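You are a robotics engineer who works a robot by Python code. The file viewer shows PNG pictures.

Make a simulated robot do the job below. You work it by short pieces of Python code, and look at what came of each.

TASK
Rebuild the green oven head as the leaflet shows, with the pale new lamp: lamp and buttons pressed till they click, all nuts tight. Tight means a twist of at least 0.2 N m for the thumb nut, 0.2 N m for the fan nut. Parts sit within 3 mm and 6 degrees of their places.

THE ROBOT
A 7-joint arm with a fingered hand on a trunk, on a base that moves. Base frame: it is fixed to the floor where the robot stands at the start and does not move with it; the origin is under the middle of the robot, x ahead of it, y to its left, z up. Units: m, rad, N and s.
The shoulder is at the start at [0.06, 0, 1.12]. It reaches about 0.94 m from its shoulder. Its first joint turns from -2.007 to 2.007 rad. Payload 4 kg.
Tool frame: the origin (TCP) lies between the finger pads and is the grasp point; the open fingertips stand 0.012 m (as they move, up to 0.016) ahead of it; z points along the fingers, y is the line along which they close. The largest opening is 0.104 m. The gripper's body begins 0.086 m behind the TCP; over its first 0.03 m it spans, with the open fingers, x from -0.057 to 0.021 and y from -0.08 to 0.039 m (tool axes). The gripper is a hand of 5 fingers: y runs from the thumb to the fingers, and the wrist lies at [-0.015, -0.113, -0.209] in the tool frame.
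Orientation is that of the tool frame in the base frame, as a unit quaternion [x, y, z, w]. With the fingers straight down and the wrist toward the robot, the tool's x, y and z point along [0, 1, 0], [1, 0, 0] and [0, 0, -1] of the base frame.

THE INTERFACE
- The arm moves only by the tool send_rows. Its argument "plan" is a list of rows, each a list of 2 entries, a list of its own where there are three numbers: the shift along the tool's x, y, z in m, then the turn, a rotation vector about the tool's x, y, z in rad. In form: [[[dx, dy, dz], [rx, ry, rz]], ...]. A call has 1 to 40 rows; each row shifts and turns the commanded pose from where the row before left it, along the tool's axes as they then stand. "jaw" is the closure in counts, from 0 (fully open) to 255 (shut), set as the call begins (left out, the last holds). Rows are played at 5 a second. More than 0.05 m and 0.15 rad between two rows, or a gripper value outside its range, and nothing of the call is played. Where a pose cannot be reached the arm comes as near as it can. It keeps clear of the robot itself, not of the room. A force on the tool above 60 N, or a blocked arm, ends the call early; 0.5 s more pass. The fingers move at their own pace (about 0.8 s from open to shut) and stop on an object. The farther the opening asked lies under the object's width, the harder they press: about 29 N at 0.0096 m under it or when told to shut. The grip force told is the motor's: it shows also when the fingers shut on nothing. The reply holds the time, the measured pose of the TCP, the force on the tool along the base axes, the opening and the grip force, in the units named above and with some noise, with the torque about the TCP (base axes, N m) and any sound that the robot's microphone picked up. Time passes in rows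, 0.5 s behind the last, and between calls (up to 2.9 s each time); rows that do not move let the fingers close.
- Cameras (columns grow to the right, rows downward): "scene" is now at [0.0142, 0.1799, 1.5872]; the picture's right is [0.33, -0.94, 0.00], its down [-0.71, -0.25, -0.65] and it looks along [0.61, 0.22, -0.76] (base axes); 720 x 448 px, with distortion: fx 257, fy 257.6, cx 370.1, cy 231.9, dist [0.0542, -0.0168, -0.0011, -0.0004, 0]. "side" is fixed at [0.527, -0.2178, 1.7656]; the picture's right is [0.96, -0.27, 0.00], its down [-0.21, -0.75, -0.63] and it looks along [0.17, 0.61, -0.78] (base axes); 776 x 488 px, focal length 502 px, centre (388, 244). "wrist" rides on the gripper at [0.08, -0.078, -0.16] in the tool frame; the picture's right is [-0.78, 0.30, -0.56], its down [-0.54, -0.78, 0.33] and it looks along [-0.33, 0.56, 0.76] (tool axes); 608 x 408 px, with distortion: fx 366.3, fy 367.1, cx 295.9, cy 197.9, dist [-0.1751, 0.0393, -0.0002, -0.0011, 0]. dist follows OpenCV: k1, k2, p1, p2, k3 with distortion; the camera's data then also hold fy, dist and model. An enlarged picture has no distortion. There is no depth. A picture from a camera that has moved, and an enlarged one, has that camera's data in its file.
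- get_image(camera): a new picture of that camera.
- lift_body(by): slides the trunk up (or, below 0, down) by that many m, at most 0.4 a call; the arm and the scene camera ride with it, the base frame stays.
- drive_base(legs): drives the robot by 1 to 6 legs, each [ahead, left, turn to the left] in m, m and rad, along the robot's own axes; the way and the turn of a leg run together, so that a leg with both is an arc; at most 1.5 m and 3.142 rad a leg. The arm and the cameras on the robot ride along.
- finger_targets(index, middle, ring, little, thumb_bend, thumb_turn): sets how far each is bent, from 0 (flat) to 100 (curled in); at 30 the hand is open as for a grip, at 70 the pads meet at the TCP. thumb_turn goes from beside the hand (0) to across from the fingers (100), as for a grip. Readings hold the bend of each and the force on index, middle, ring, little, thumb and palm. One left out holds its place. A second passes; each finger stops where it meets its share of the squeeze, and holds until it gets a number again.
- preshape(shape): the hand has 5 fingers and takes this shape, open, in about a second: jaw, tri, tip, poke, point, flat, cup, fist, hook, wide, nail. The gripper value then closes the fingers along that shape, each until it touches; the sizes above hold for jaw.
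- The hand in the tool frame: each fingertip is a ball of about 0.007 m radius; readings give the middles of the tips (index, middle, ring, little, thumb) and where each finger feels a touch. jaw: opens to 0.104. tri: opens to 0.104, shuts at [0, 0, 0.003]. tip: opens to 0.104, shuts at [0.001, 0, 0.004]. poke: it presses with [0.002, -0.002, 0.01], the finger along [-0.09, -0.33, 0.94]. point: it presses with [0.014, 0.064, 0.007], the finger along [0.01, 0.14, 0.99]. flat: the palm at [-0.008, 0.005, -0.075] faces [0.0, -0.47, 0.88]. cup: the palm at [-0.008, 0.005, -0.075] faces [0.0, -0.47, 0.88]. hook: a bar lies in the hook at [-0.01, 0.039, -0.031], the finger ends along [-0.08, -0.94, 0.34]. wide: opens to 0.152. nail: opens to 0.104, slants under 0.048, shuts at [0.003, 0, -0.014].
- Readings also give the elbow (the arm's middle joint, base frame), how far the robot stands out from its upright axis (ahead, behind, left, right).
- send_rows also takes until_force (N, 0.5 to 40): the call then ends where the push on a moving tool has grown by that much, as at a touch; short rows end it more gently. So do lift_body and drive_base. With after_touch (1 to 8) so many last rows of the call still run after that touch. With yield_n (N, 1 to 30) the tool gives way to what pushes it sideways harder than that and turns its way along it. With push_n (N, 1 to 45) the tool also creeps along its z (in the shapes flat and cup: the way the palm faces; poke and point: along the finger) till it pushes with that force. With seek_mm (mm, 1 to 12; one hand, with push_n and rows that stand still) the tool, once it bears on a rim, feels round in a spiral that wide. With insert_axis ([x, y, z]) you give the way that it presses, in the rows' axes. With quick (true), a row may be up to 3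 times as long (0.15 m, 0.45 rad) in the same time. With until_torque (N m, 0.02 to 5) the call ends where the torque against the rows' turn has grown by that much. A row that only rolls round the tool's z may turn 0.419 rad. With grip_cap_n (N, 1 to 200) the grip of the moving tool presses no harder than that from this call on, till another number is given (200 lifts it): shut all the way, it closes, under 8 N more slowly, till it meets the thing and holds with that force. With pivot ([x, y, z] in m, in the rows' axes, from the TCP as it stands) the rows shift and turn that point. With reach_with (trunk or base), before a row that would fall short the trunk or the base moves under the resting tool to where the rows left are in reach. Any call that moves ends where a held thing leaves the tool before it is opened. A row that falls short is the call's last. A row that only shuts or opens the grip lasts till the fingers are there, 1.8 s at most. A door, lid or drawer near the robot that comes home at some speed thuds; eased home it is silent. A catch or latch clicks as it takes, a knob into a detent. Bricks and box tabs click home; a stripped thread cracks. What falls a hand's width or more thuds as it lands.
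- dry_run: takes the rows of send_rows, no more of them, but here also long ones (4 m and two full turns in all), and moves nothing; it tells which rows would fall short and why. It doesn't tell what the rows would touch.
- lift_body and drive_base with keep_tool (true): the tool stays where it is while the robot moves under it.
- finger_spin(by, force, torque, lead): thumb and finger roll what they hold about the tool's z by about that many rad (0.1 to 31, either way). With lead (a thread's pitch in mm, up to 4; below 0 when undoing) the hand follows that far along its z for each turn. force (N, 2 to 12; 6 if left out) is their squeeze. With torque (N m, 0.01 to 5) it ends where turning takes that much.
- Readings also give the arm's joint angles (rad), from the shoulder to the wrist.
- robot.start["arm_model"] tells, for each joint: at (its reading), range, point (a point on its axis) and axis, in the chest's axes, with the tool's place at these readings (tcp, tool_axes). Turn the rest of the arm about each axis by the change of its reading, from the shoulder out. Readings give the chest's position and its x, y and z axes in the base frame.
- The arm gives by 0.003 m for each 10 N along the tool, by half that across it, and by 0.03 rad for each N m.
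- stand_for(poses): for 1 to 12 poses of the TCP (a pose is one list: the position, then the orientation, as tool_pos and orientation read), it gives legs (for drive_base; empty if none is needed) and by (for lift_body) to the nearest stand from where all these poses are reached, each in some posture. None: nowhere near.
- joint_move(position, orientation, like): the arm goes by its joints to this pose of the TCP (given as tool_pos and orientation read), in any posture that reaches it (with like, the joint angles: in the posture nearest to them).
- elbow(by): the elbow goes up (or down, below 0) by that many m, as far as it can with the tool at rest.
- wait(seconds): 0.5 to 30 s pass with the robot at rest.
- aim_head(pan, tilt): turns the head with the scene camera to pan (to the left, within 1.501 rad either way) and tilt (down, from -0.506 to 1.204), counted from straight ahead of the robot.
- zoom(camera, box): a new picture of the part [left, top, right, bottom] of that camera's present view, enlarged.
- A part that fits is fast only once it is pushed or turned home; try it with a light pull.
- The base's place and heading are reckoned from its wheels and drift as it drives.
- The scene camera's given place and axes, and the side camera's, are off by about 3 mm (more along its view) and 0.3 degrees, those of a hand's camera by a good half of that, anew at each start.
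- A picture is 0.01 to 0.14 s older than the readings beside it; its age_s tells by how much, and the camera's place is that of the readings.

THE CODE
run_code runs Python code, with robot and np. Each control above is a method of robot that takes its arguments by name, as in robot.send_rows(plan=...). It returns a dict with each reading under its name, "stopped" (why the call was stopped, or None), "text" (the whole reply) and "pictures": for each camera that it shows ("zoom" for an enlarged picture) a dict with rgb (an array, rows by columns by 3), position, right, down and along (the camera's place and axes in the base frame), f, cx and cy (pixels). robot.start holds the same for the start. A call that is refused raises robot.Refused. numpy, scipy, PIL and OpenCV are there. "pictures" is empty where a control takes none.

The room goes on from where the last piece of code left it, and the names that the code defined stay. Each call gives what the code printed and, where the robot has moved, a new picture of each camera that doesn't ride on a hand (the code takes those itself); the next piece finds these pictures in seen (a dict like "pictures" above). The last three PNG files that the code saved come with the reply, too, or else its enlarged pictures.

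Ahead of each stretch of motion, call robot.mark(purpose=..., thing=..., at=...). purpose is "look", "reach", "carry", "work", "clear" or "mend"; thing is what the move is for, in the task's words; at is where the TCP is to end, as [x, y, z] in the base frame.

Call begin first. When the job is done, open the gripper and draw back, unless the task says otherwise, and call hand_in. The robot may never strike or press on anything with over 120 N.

Request:
begin()

```text
The code runs in /workdir/runs/start0.
time: 0.0
tool_pos: [0.4793, 0.038, 1.194]
orientation: [0.707, 0.707, 0.0, 0.0]
ft_force: [-0.4, -0.1, -0.5]
wrist_torque: [0.01, 0.04, 0.0]
grip_width: 0.1038
finger_force: 0.1
shape: jaw
bend: [30.0, 30.0, 30.0, 30.0, 30.0, 97.0]
finger forces: [0.0, 0.0, 0.1, 0.1, 0.0, 0.0]
fingertips: [[0.0069, 0.0585, 0.0029], [-0.0108, 0.0587, 0.0037], [-0.0278, 0.0588, -0.0007], [-0.0421, 0.0574, -0.0192], [-0.0003, -0.0585, 0.0023]]
joint angles: [0.099, -0.112, 0.155, 1.868, -0.028, 0.74, 0.075]
elbow: [0.0212, 0.0037, 1.4672]
trunk travel left (down, up): [-0.7, 0.29]
robot x, y, heading: [-0.0033, -0.0016, 0.002]
stands out: [0.555, 0.276, 0.276, 0.276]
chest position: [0.0008, 0.0001, 1.1218]
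chest axes: [[1.0, 0.0, -0.0006], [0.0, 1.0, -0.0007], [0.0006, 0.0007, 1.0]]
head pan, tilt: [0.342, 0.86]
at 0 s; pictures: scene, side
```

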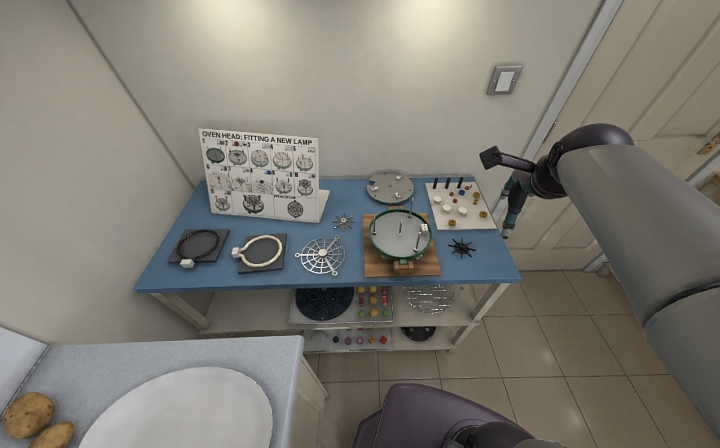

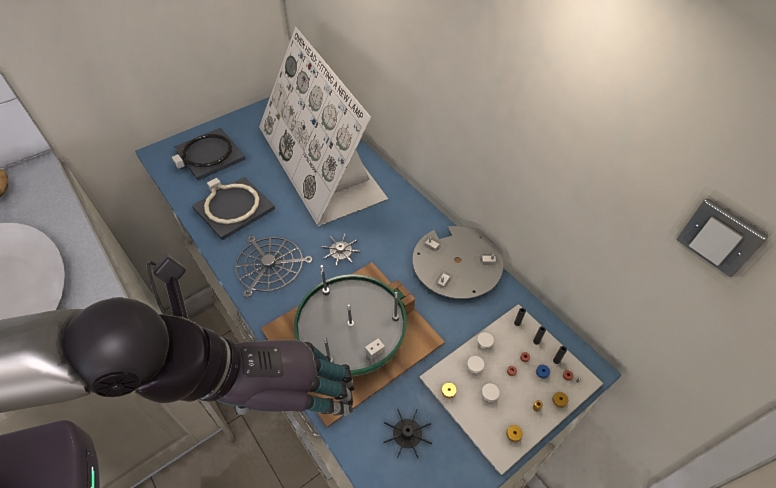

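```python
import numpy as np, cv2
from PIL import Image
print(robot.start.keys())
print({k:v for k,v in robot.start.items() if k not in('pictures','text')})
for c,p in robot.start['pictures'].items():
    print(c,{k:v for k,v in p.items() if k!='rgb'})
r=robot.zoom(camera='scene',box=[190,120,330,230])
p=r['pictures']['zoom']; print(p['rgb'].shape,{k:v for k,v in p.items() if k!='rgb'})
Image.fromarray(p['rgb']).save('leaf.png')
```

```text
dict_keys(['stopped', 'text', 'time', 'tool_pos', 'orientation', 'ft_force', 'wrist_torque', 'grip_width', 'finger_force', 'shape', 'bend', 'finger forces', 'fingertips', 'joint angles', 'elbow', 'trunk travel left (down, up)', 'robot x, y, heading', 'stands out', 'chest position', 'chest axes', 'head pan, tilt', 'pictures', 'arm_model'])
{'stopped': None, 'time': 0.0, 'tool_pos': [0.4793, 0.038, 1.194], 'orientation': [0.707, 0.707, 0.0, 0.0], 'ft_force': [-0.4, -0.1, -0.5], 'wrist_torque': [0.01, 0.04, 0.0], 'grip_width': 0.1038, 'finger_force': 0.1, 'shape': 'jaw', 'bend': [30.0, 30.0, 30.0, 30.0, 30.0, 97.0], 'finger forces': [0.0, 0.0, 0.1, 0.1, 0.0, 0.0], 'fingertips': [[0.0069, 0.0585, 0.0029], [-0.0108, 0.0587, 0.0037], [-0.0278, 0.0588, -0.0007], [-0.0421, 0.0574, -0.0192], [-0.0003, -0.0585, 0.0023]], 'joint angles': [0.099, -0.112, 0.155, 1.868, -0.028, 0.74, 0.075], 'elbow': [0.0212, 0.0037, 1.4672], 'trunk travel left (down, up)': [-0.7, 0.29], 'robot x, y, heading': [-0.0033, -0.0016, 0.002], 'stands out': [0.555, 0.276, 0.276, 0.276], 'chest position': [0.0008, 0.0001, 1.1218], 'chest axes': [[1.0, 0.0, -0.0006], [0.0, 1.0, -0.0007], [0.0006, 0.0007, 1.0]], 'head pan, tilt': [0.342, 0.86], 'arm_model': {'at': [0.09931, -0.11205, 0.15533, 1.86785, -0.02862, 0.73985, 0.0754], 'range': [[-1.95477, 1.95477], [-0.31416, 2.70526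], [-2.56563, 2.56563], [0.03491, 2.6529], [-2.86234, 2.86234], [-2.00713, 2.00713], [-3.00197, 3.00197]], 'point': [[0.0594, -0.0007, -0.0999], [0.0593, -0.0008, 0.0001], [0.0476, 0.0003, 0.1045], [0.0202, 0.0028, 0.3479], [0.1301, 0.0085, 0.3273], [0.3637, 0.0207, 0.2833], [0.4058, 0.0207, 0.2274]], 'axis': [[0.0006, 0.0007, -1.0], [0.0991, 0.9951, 0.0008], [-0.1118, 0.0104, 0.9937], [-0.055, 0.9984, -0.0166], [0.9815, 0.051, -0.1846], [-0.0602, 0.9972, -0.0447], [0.6023, 0.0005, -0.7983]], 'slides': [False, False, False, False, False, False, False], 'tcp': [0.4773, 0.0358, 0.0742], 'tool_axes': [[0.0, 1.0, 0.0007], [1.0, 0.0, 0.0006], [0.0006, 0.0007, -1.0]]}}
scene {'position': array([0.0142, 0.1799, 1.5872]), 'right': array([ 3.347e-01, -9.423e-01,  5.000e-04]), 'down': array([-0.7149, -0.2542, -0.6514]), 'along': array([ 0.614 ,  0.2177, -0.7587]), 'f': 257.0, 'cx': 370.1, 'cy': 231.9, 'fy': 257.6, 'dist': array([ 0.0542, -0.0168, -0.0011, -0.0004,  0.    ]), 'model': 'radial', 'age_s': 0.043}
wrist {'position': array([0.4007, 0.1189, 1.3546]), 'right': array([ 0.2962, -0.7752,  0.558 ]), 'down': array([-0.7764, -0.5357, -0.3319]), 'along': array([ 0.5562, -0.335 , -0.7605]), 'f': 366.3, 'cx': 295.9, 'cy': 197.9, 'fy': 367.1, 'dist': array([-0.1751,  0.0393, -0.0002, -0.0011,  0.    ]), 'model': 'radial', 'age_s': 0.049}
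side {'position': array([ 0.527 , -0.2178,  1.7656]), 'right': array([ 0.963 , -0.2695,  0.    ]), 'down': array([-0.2094, -0.7482, -0.6295]), 'along': array([ 0.1697,  0.6062, -0.777 ]), 'f': 501.7, 'cx': 388.0, 'cy': 244.0, 'age_s': 0.031}
(450, 720, 3) {'position': array([0.0142, 0.1799, 1.5872]), 'right': array([ 3.347e-01, -9.423e-01,  5.000e-04]), 'down': array([-0.7149, -0.2542, -0.6514]), 'along': array([ 0.614 ,  0.2177, -0.7587]), 'f': 1065.0, 'cx': 806.8, 'cy': 457.0, 'age_s': 0.043}
at 0 s; pictures: leaf.png
```

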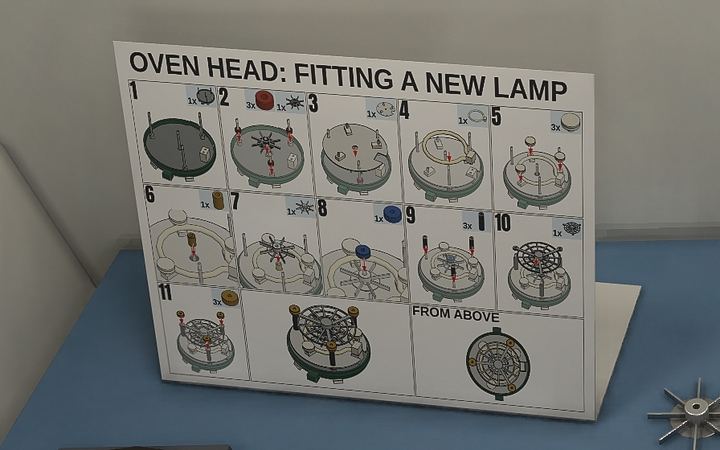

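```python
def Z(cam,box,name=None,scale=1):
    r=robot.zoom(camera=cam,box=[float(b) for b in box])
    p=r['pictures']['zoom']
    if name:
        im=Image.fromarray(p['rgb'])
        if scale!=1: im=im.resize((int(im.width*scale),int(im.height*scale)),Image.LANCZOS)
        im.save(name+'.png')
    return p
a=Z('scene',[200,135,262,175],'l1',1.6)
a=Z('scene',[255,138,322,180],'l2',1.6)
a=Z('scene',[205,162,270,202],'l3',1.6)
```

```text
at 0 s; pictures: l1.png, l2.png, l3.png
```

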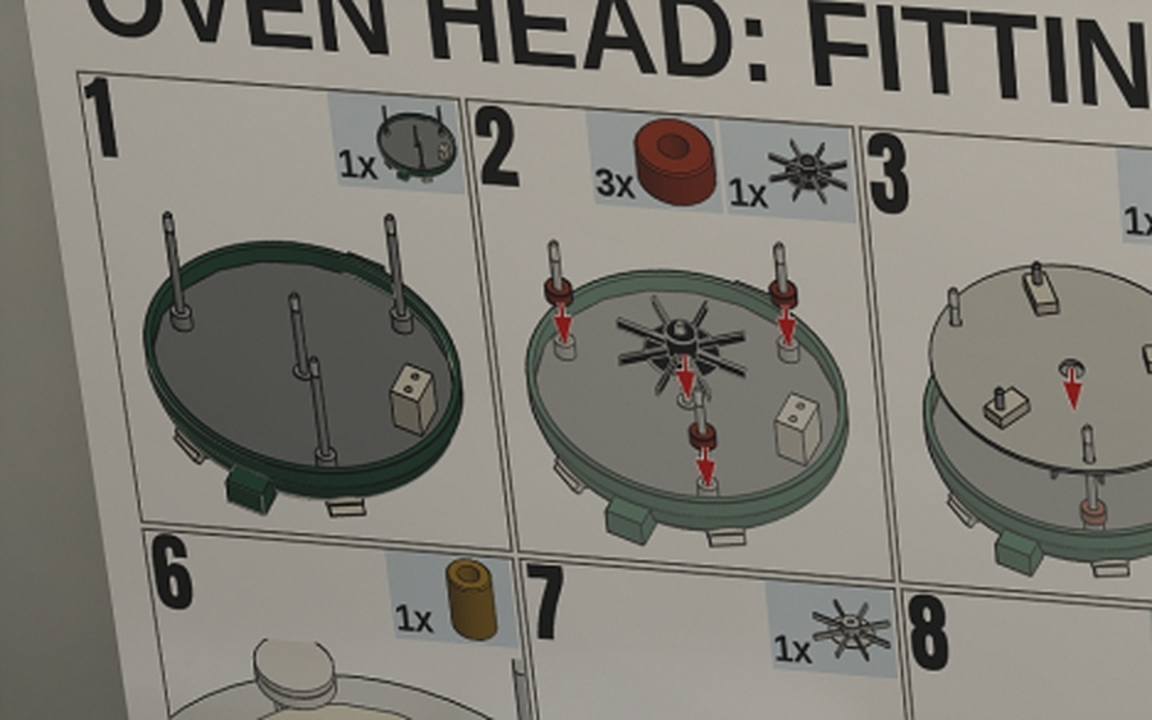

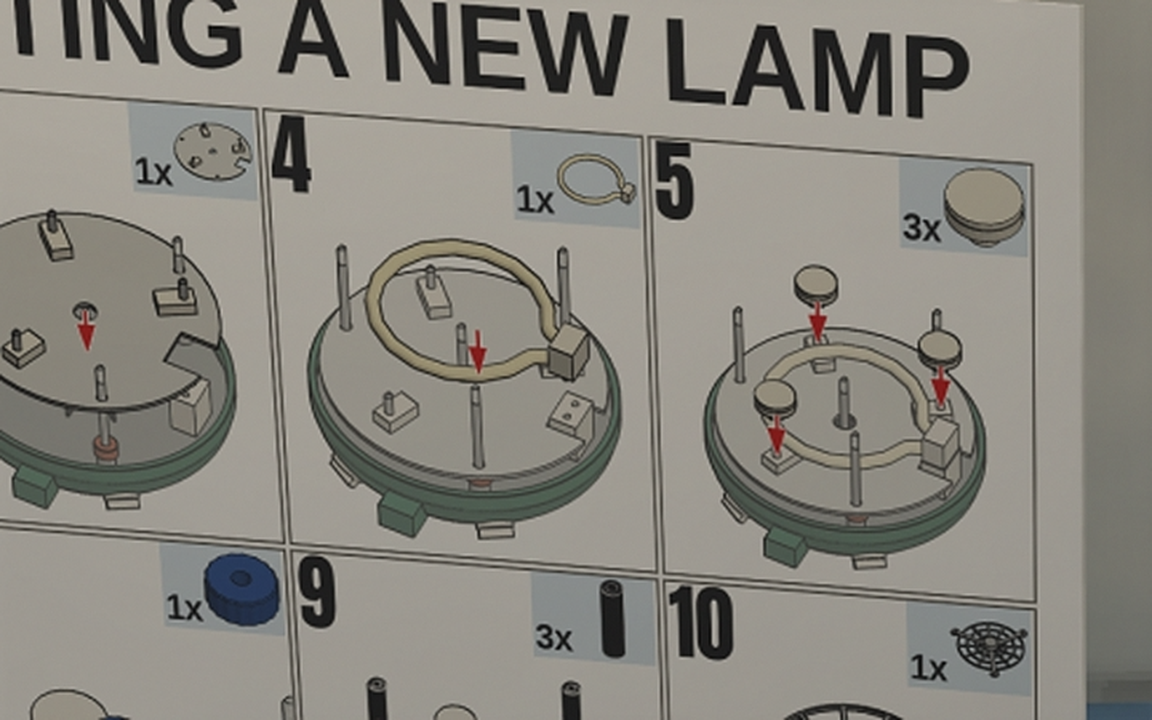

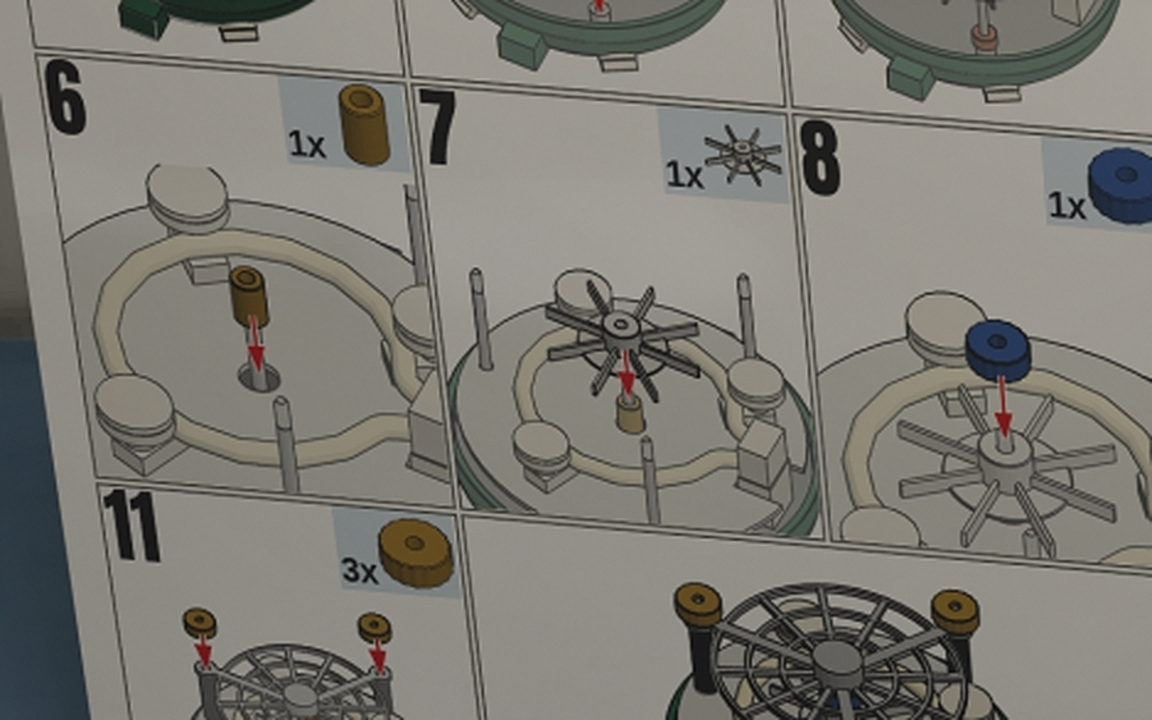

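```python
a=Z('scene',[258,165,322,205],'l4',1.6)
a=Z('scene',[208,185,272,225],'l5',1.6)
a=Z('scene',[258,188,322,228],'l6',1.6)
```

```text
at 0 s; pictures: l4.png, l5.png, l6.png
```

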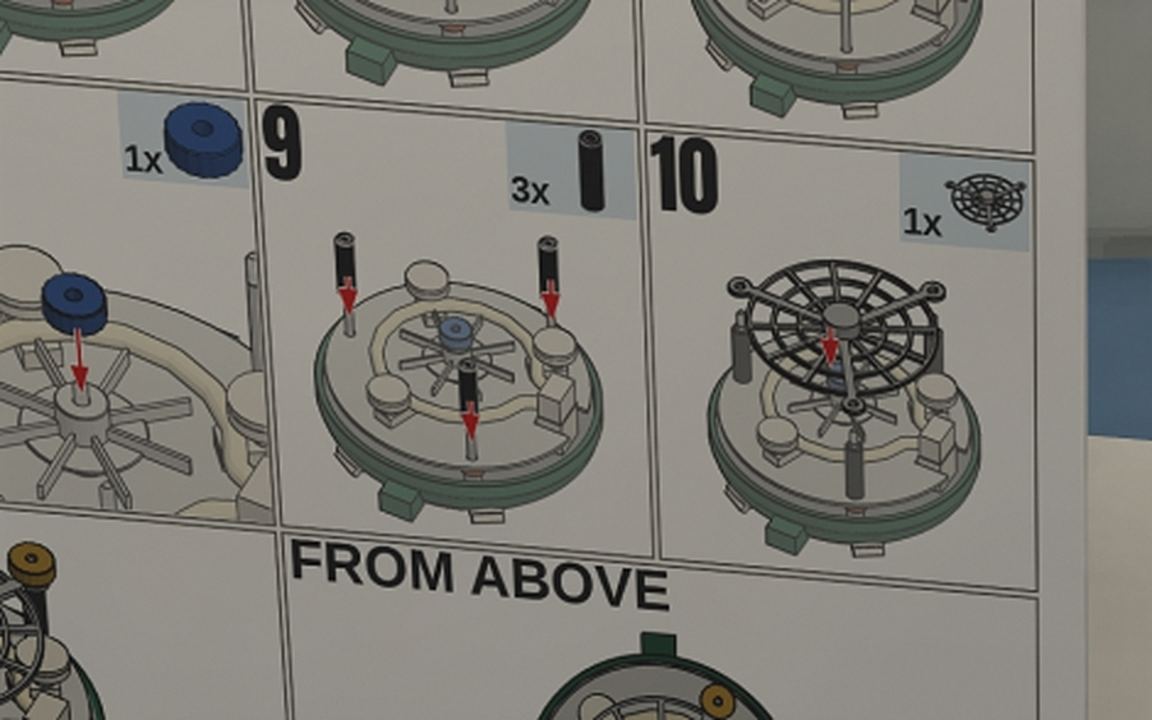

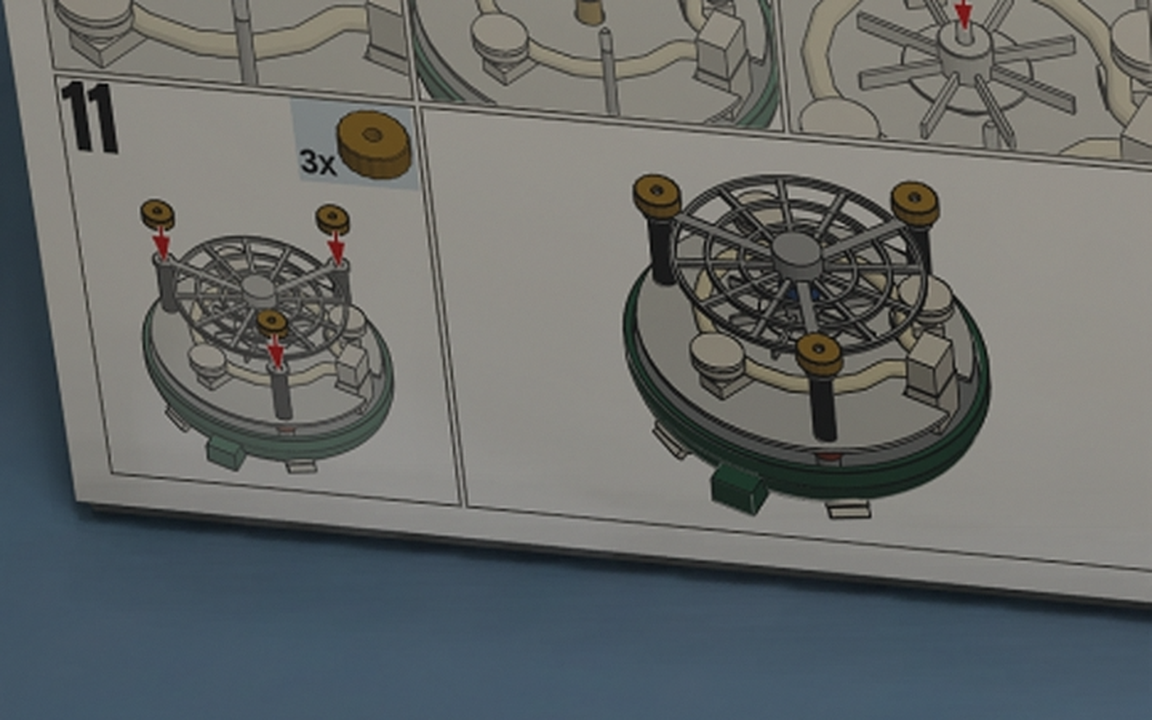

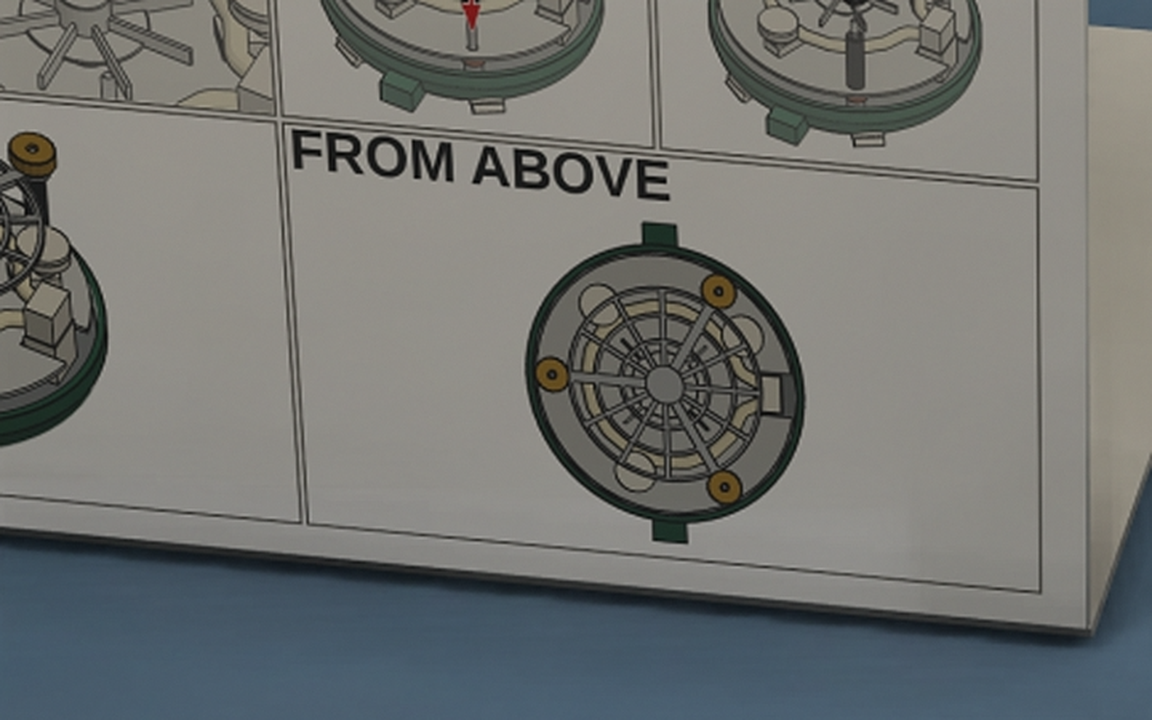

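```python
a=Z('side',[260,240,460,430],'s1',1.4)
a=Z('side',[410,295,610,480],'s2',1.4)
a=Z('side',[395,215,525,310],'s3',1.4)
print(a['rgb'].shape)
```

```text
(488, 776, 3)
at 0 s; pictures: s1.png, s2.png, s3.png
```

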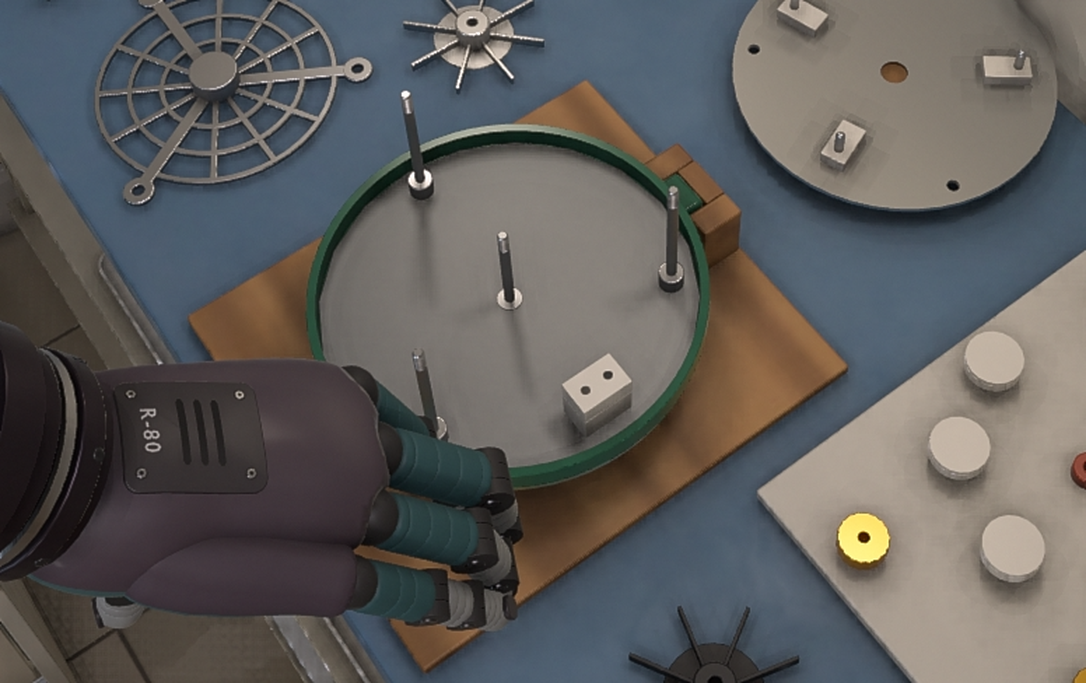

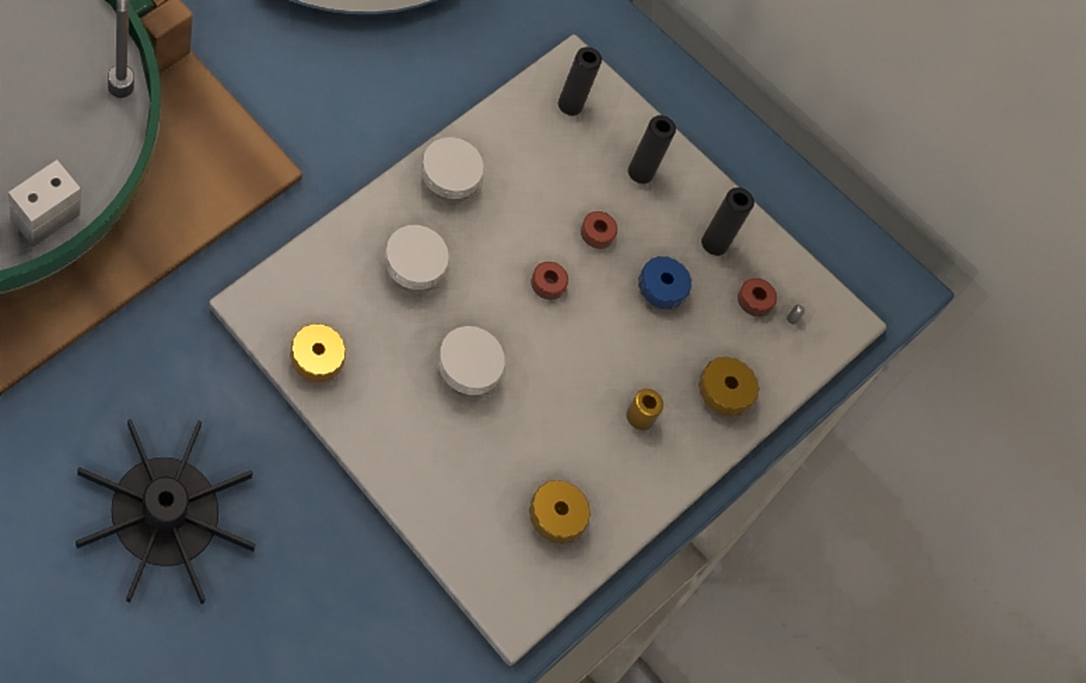

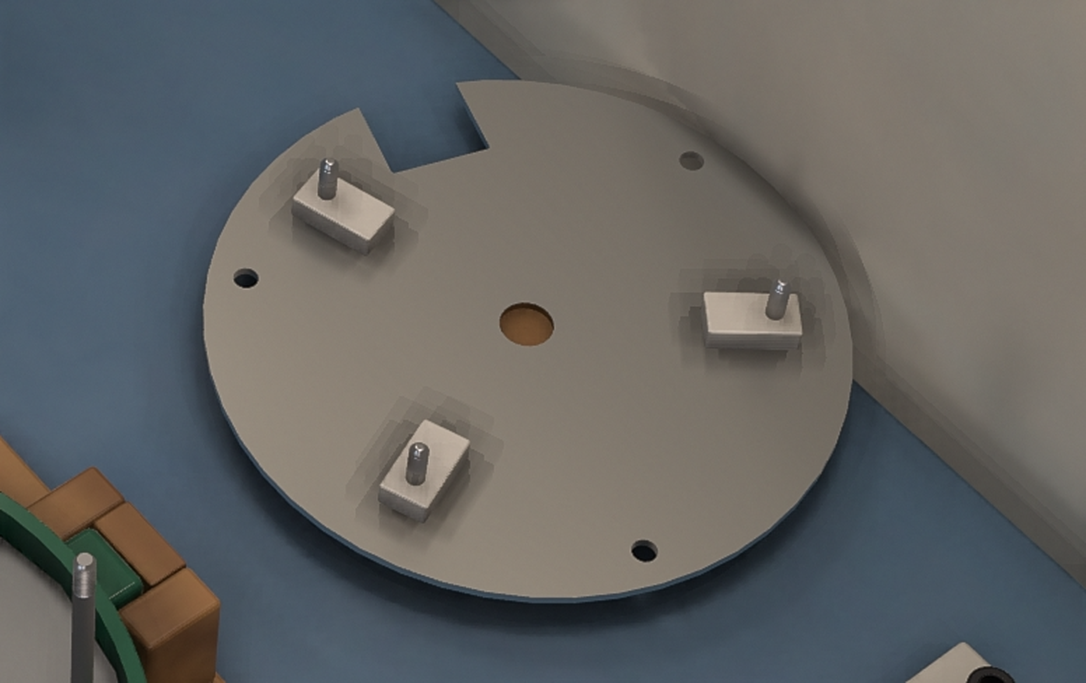

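```python
a=Z('scene',[355,200,450,280],'s1',1.6)
a=Z('scene',[415,168,505,235],'s2',1.6)
a=Z('scene',[220,205,365,285],'s3',1.6)
```

```text
at 0 s; pictures: s1.png, s2.png, s3.png
```

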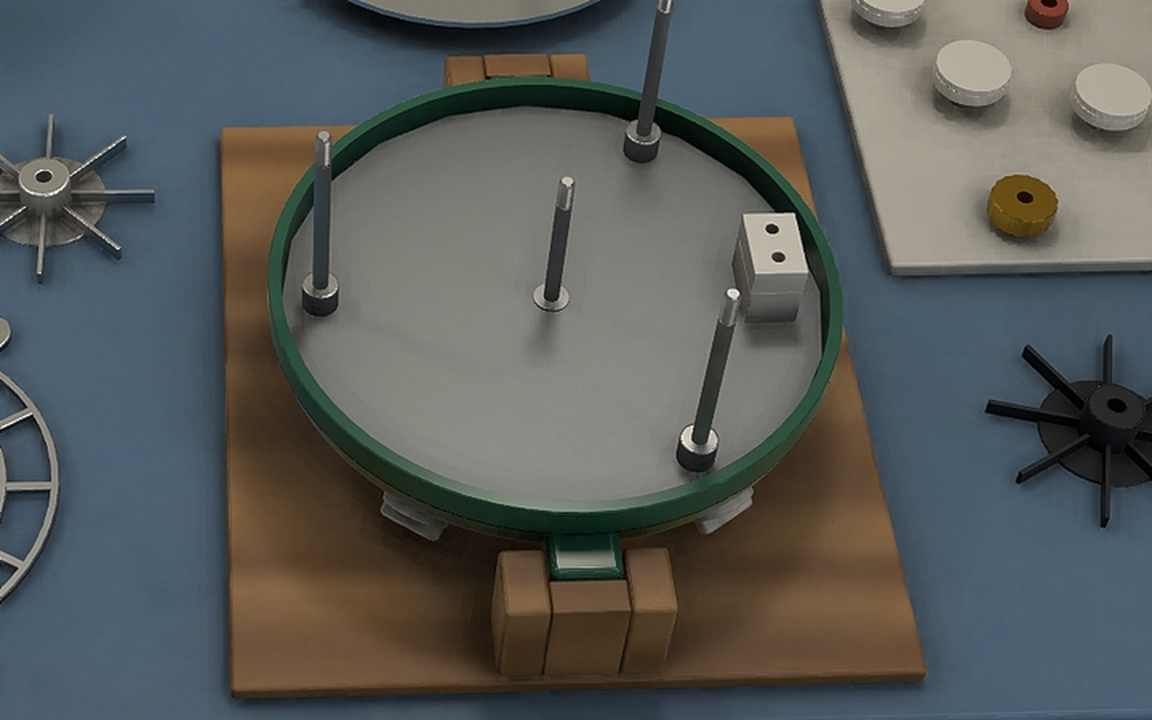

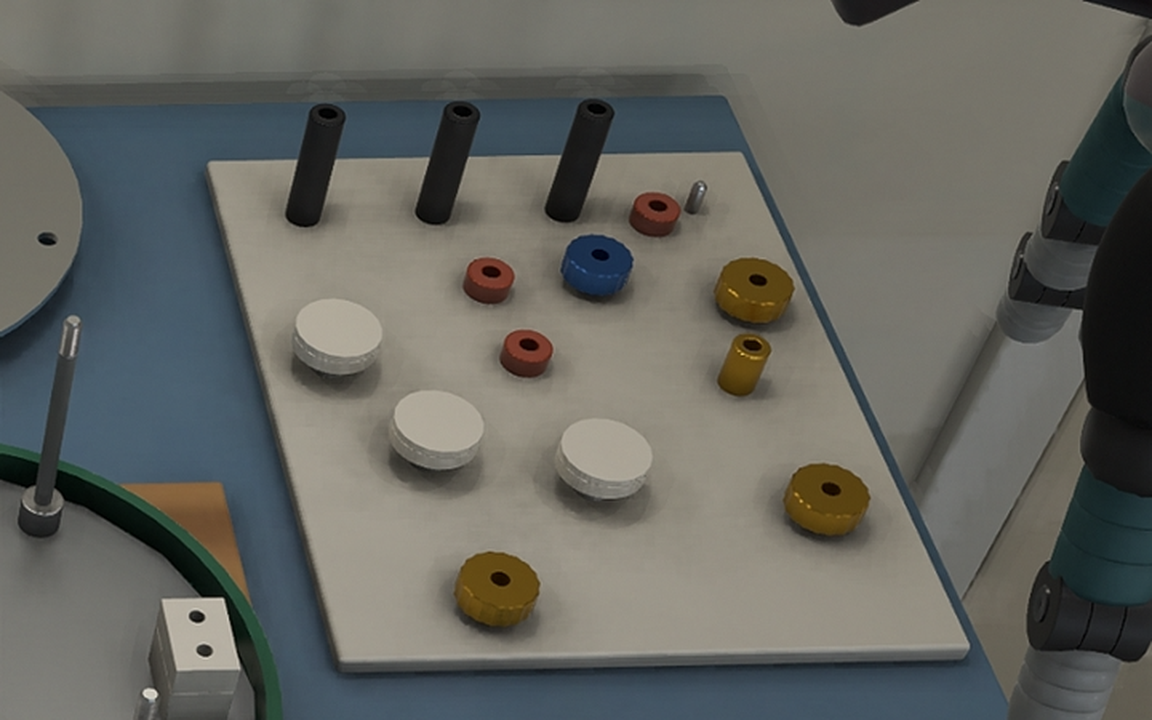

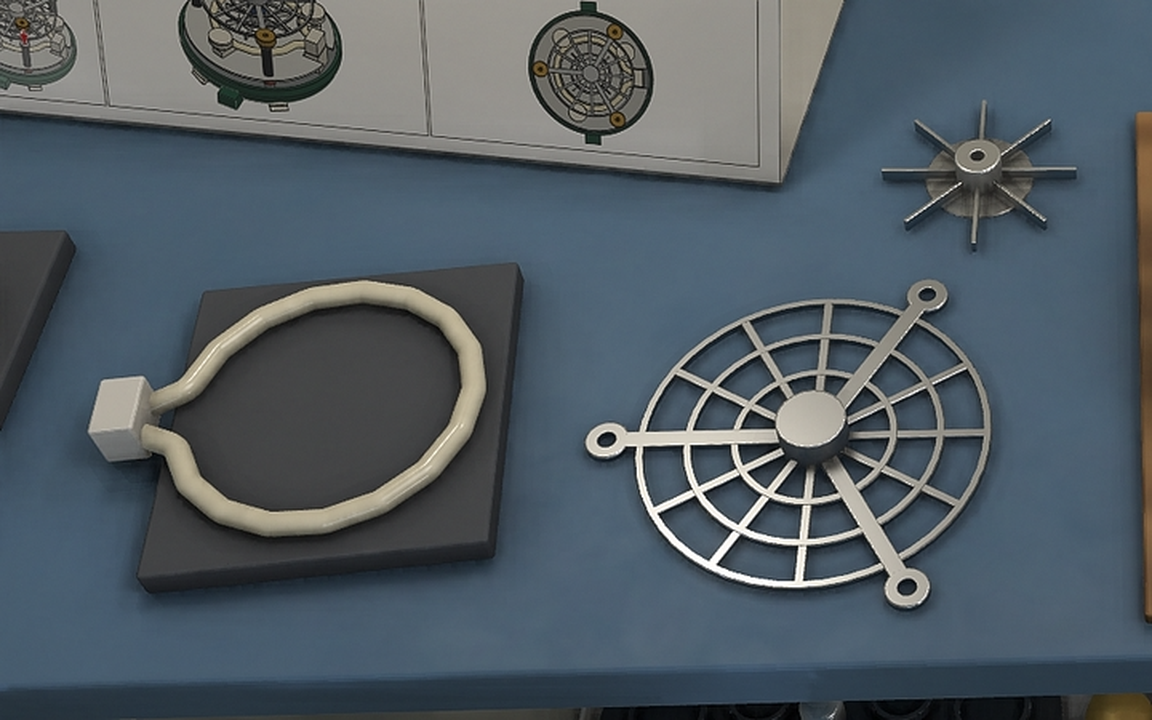

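```python
import pickle
from scipy.spatial.transform import Rotation as Rot
from scipy.optimize import least_squares
def ray(p,u,v):
    fx=p['f']; fy=p.get('fy',fx)
    if p.get('dist') is not None and np.any(p['dist']):
        K=np.array([[fx,0,p['cx']],[0,fy,p['cy']],[0,0,1]])
        x,y=cv2.undistortPointsIter(np.array([[[u,v]]],float),K,np.array(p['dist'],float),None,None,(3,100,1e-10))[0,0]
    else:
        x=(u-p['cx'])/fx; y=(v-p['cy'])/fy
    d=np.array(p['along'])+x*np.array(p['right'])+y*np.array(p['down'])
    return np.array(p['position'],float),d/np.linalg.norm(d)
def proj(p,P):
    P=np.atleast_2d(np.array(P,float))-np.array(p['position'])
    z=P@np.array(p['along']); x=P@np.array(p['right'])/z; y=P@np.array(p['down'])/z
    if p.get('dist') is not None and np.any(p['dist']):
        k1,k2,p1,p2,k3=p['dist']; r2=x*x+y*y; k=1+k1*r2+k2*r2**2+k3*r2**3
        x,y=x*k+2*p1*x*y+p2*(r2+2*x*x), y*k+p1*(r2+2*y*y)+2*p2*x*y
    o=np.stack([p['f']*x+p['cx'],p.get('fy',p['f'])*y+p['cy']],1)
    return o[0] if len(o)==1 else o
def tri(*obs):
    A=np.zeros((3,3));b=np.zeros(3);R=[]
    for p,u,v in obs:
        o,d=ray(p,u,v); M=np.eye(3)-np.outer(d,d); A+=M;b+=M@o;R.append((o,M))
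    X=np.linalg.solve(A,b)
    return X,[float(np.linalg.norm(M@(X-o))) for o,M in R]
def onz(p,u,v,z):
    o,d=ray(p,u,v); return o+d*(z-o[2])/d[2]
np.set_printoptions(precision=4,suppress=True,linewidth=150)
def show(p,name,scale=1.5,marks=(),grid=50,crop=None):
    im=p['rgb']
    x0=y0=0
    if crop is not None:
        x0,y0,x1,y1=[int(c) for c in crop]; x0=max(x0,0);y0=max(y0,0); im=im[y0:y1,x0:x1]
    im=cv2.resize(im,None,fx=scale,fy=scale,interpolation=cv2.INTER_CUBIC).copy()
    T=lambda u,v:(int(round((u-x0+.5)*scale-.5)),int(round((v-y0+.5)*scale-.5)))
    if grid:
        for u in range((x0//grid+1)*grid,x0+int(im.shape[1]/scale),grid):
            a=T(u,0)[0]; cv2.line(im,(a,0),(a,8),(255,255,0),1); cv2.putText(im,str(u),(a-12,20),0,0.4,(255,255,0),1)
        for v in range((y0//grid+1)*grid,y0+int(im.shape[0]/scale),grid):
            a=T(0,v)[1]; cv2.line(im,(0,a),(8,a),(255,255,0),1); cv2.putText(im,str(v),(10,a+4),0,0.4,(255,255,0),1)
    for m in marks:
        m=np.array(m,float)
        if m.ndim==1:
            q=proj(p,m) if len(m)==3 else m
            cv2.drawMarker(im,T(*q),(255,0,255),cv2.MARKER_CROSS,9,1)
        else:
            q=proj(p,m) if m.shape[1]==3 else m
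            pts=np.array([[((u-x0+.5)*scale-.5)*16,((v-y0+.5)*scale-.5)*16] for u,v in q]).astype(np.int32)
            cv2.polylines(im,[pts],False,(0,255,0),1,cv2.LINE_AA,4)
    Image.fromarray(im).save(name+'.png')
def circ(c,r,n=48):
    t=np.linspace(0,2*np.pi,n+1); return np.array(c)+np.stack([r*np.cos(t),r*np.sin(t),0*t],1)
P0={}
P0['sc_head']=Z('scene',[355,195,450,280]); P0['sd_head']=Z('side',[280,255,425,385])
P0['sc_tray']=Z('scene',[415,168,505,235]); P0['sd_tray']=Z('side',[410,295,610,480])
P0['sc_plate']=Z('scene',[355,165,425,210]); P0['sd_plate']=Z('side',[395,215,525,310])
P0['sc_lamp']=Z('scene',[225,228,295,278]); P0['sd_lamp']=Z('side',[180,170,290,245])
P0['sc_guard']=Z('scene',[290,208,360,280]); P0['sd_guard']=Z('side',[225,225,365,305])
P0['sc_fan']=Z('scene',[435,228,495,268]); P0['sd_fan']=Z('side',[350,395,470,470])
pickle.dump(P0,open('P0.pkl','wb'))
show(P0['sc_head'],'a',1.5); show(P0['sd_head'],'b',1.5)
```

```text
at 0 s; pictures: a.png, b.png
```

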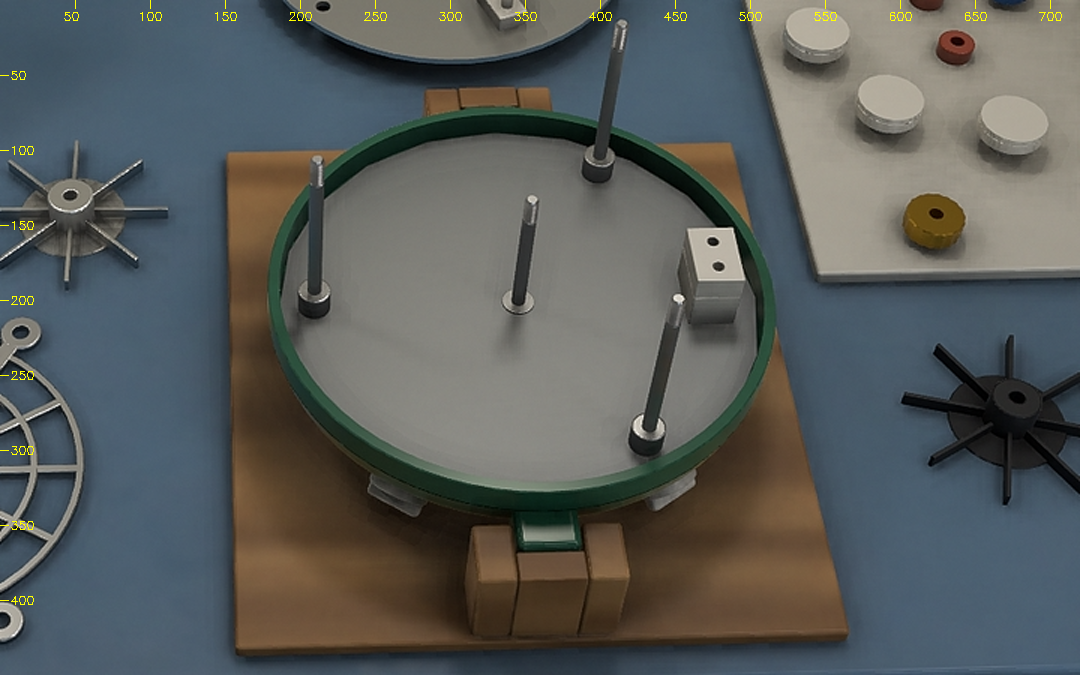

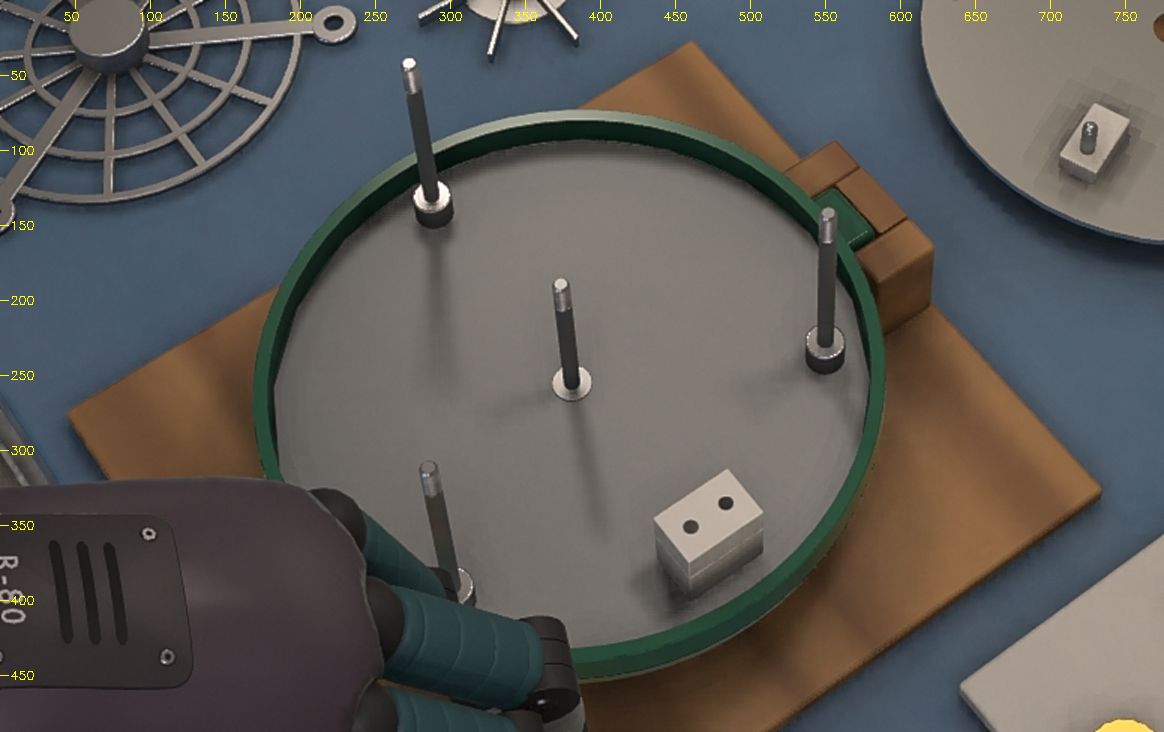

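```python
def O(p,x,y,s=1.5,crop=(0,0)): return (p,(x+.5)/s-.5+crop[0],(y+.5)/s-.5+crop[1])
a,b=P0['sc_head'],P0['sd_head']
H={}
for n,(pa,pb) in dict(postL=((318,159),(409,63)),postF=((622,23),(828,213)),postN=((678,299),(429,466)),shaft=((532,199),(561,284)),
   shaftbase=((518,302),(572,383)),h1=((712,241),(726,503)),h2=((718,266),(691,527)),bossL=((314,293),(433,200)),bossF=((598,159),(825,342)),
   c_fr=((731,143),(1102,490)),c_fl=((227,153),(692,41)),c_nl=((236,649),(68,412)),s1=((733,228),(763,512)),s2=((686,229),(728,470)),s3=((695,282),(654,518)),s4=((744,280),(689,563))).items():
    X,e=tri(O(a,*pa),O(b,*pb)); H[n]=X; print(n,X,np.round(e,4))
show(P0['sc_tray'],'a',1.5); show(P0['sd_tray'],'b',1.5)
```

```text
postL [0.5583 0.3585 1.003 ] [0.0005 0.0005]
postF [0.6768 0.2629 1.0036] [0.0003 0.0003]
postN [0.5352 0.2079 1.0023] [0.001 0.001]
shaft [0.5902 0.2765 0.9769] [0.0004 0.0004]
shaftbase [0.5901 0.2767 0.9123] [0.0007 0.0007]
h1 [0.626  0.2037 0.941 ] [0.0005 0.0005]
h2 [0.613  0.1984 0.9409] [0.0005 0.0005]
bossL [0.5585 0.3591 0.9202] [0.0002 0.0002]
bossF [0.677  0.2637 0.9214] [0.0007 0.0007]
c_fr [0.7644 0.211  0.8664] [0.0004 0.0004]
c_fl [0.6748 0.4436 0.8653] [0. 0.]
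c_nl [0.4153 0.3429 0.8627] [0.0008 0.0008]
s1 [0.6365 0.197  0.9412] [0.0007 0.0007]
s2 [0.6299 0.2156 0.9401] [0.0004 0.0004]
s3 [0.6025 0.2057 0.9392] [0.0005 0.0005]
s4 [0.6093 0.1866 0.9405] [0.0005 0.0005]
at 0 s; pictures: a.png, b.png
```

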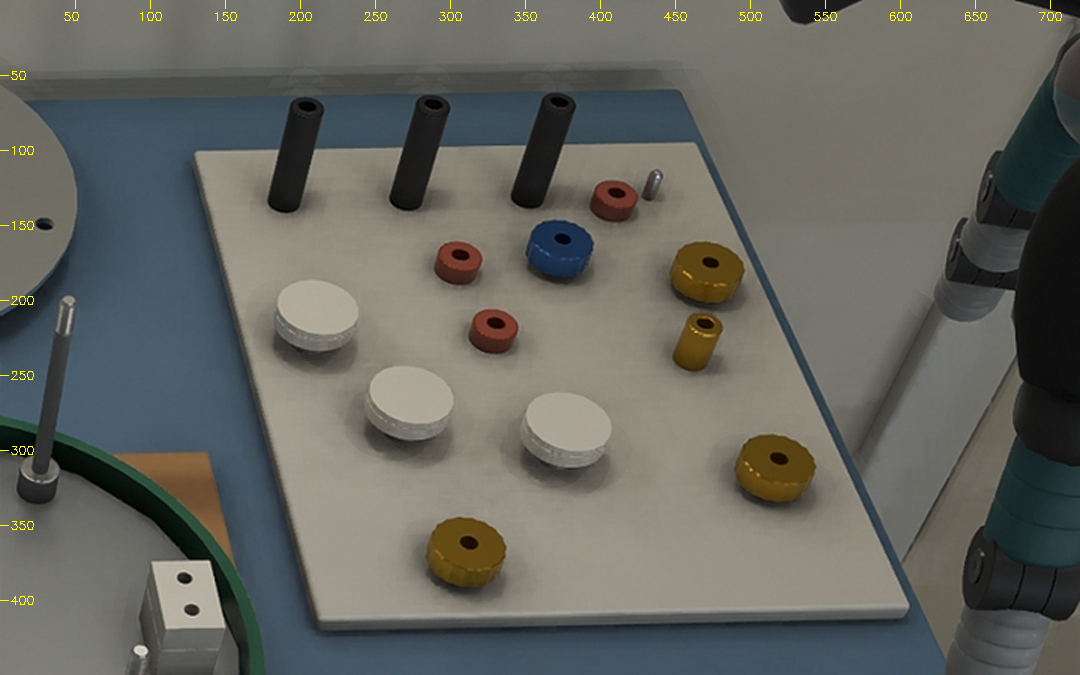

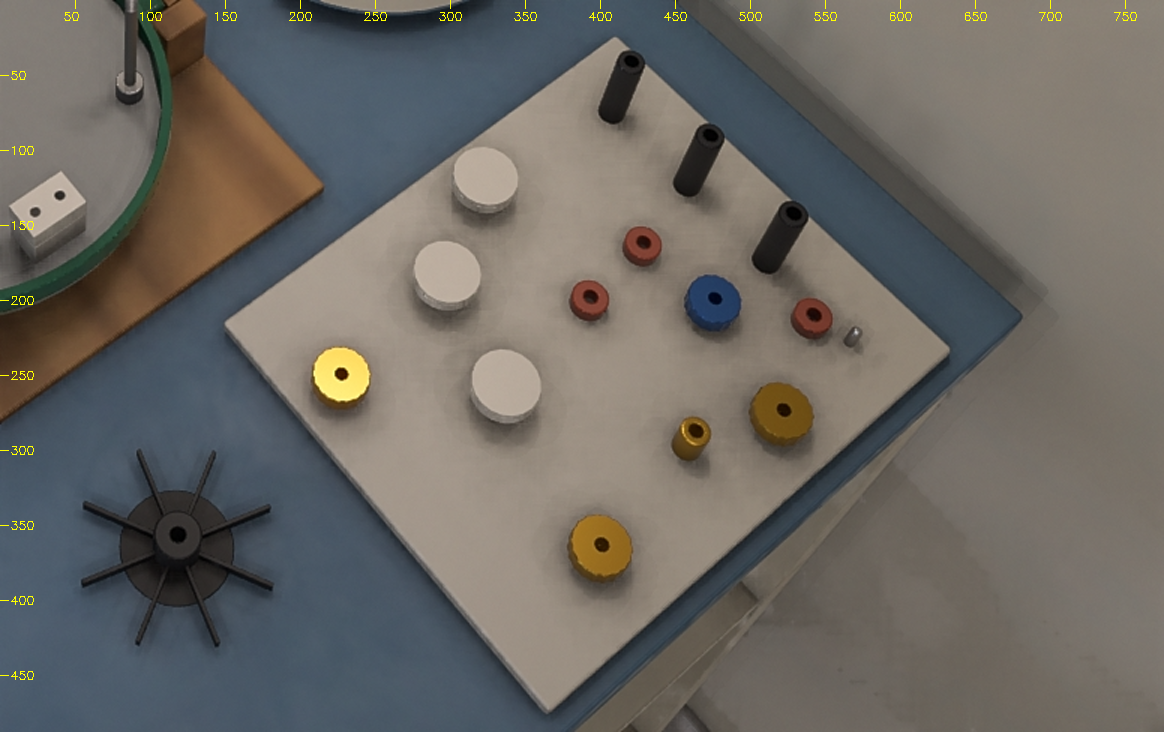

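```python
a,b=P0['sc_tray'],P0['sd_tray']
for n,(pa,pb) in dict(t1=((307,106),(631,61)),t2=((434,104),(711,135)),t3=((559,102),(794,213)),
  r1=((460,254),(643,242)),r2=((496,323),(591,296)),r3=((617,193),(814,314)),blue=((563,239),(715,298)),
  n1=((469,542),(341,373)),n2=((779,458),(602,544)),n3=((710,262),(784,410)),sleeve=((705,323),(696,430)),
  b1=((317,308),(486,175)),b2=((411,395),(447,271)),b3=((568,422),(506,382)),
  tc1=((195,152),(615,37)),tc2=((695,142),(950,348)),tc3=((908,604),(547,712)),tc4=((317,620),(225,321)),bench=((680,90),(1022,316)),pin=((656,173),(857,330))).items():
    X,e=tri(O(a,*pa),O(b,*pb)); H[n]=X; print(n,X,np.round(e,4))
show(P0['sc_plate'],'a',1.5); show(P0['sd_plate'],'b',1.5)
```

```text
t1 [0.9201 0.21   0.9197] [0. 0.]
t2 [0.9392 0.1613 0.9197] [0.0003 0.0003]
t3 [0.9579 0.1131 0.9196] [0.0003 0.0003]
r1 [0.9009 0.1354 0.8778] [0.0002 0.0002]
r2 [0.8647 0.1162 0.8772] [0.0006 0.0006]
r3 [0.9626 0.0789 0.8779] [0.0006 0.0006]
blue [0.919  0.0974 0.8825] [0.0005 0.0005]
n1 [0.735  0.1103 0.8819] [0.0007 0.0007]
n2 [0.8184 0.0055 0.882 ] [0.0008 0.0008]
n3 [0.9245 0.0391 0.8824] [0.0003 0.0003]
sleeve [0.8789 0.0394 0.8884] [0.0006 0.0006]
b1 [0.8378 0.1853 0.8871] [0.0005 0.0005]
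b2 [0.7999 0.1425 0.8875] [0.0006 0.0006]
b3 [0.8054 0.0839 0.8873] [0.0007 0.0007]
tc1 [0.9427 0.2524 0.8675] [0.0001 0.0001]
tc2 [1.0209 0.0491 0.869 ] [0.0004 0.0004]
tc3 [ 0.7715 -0.0484  0.8677] [0.0001 0.0001]
tc4 [0.6941 0.156  0.865 ] [0.0009 0.0009]
bench [1.0678 0.0569 0.8608] [0.0001 0.0001]
pin [0.9766 0.0652 0.8815] [0.0004 0.0004]
at 0 s; pictures: a.png, b.png
```

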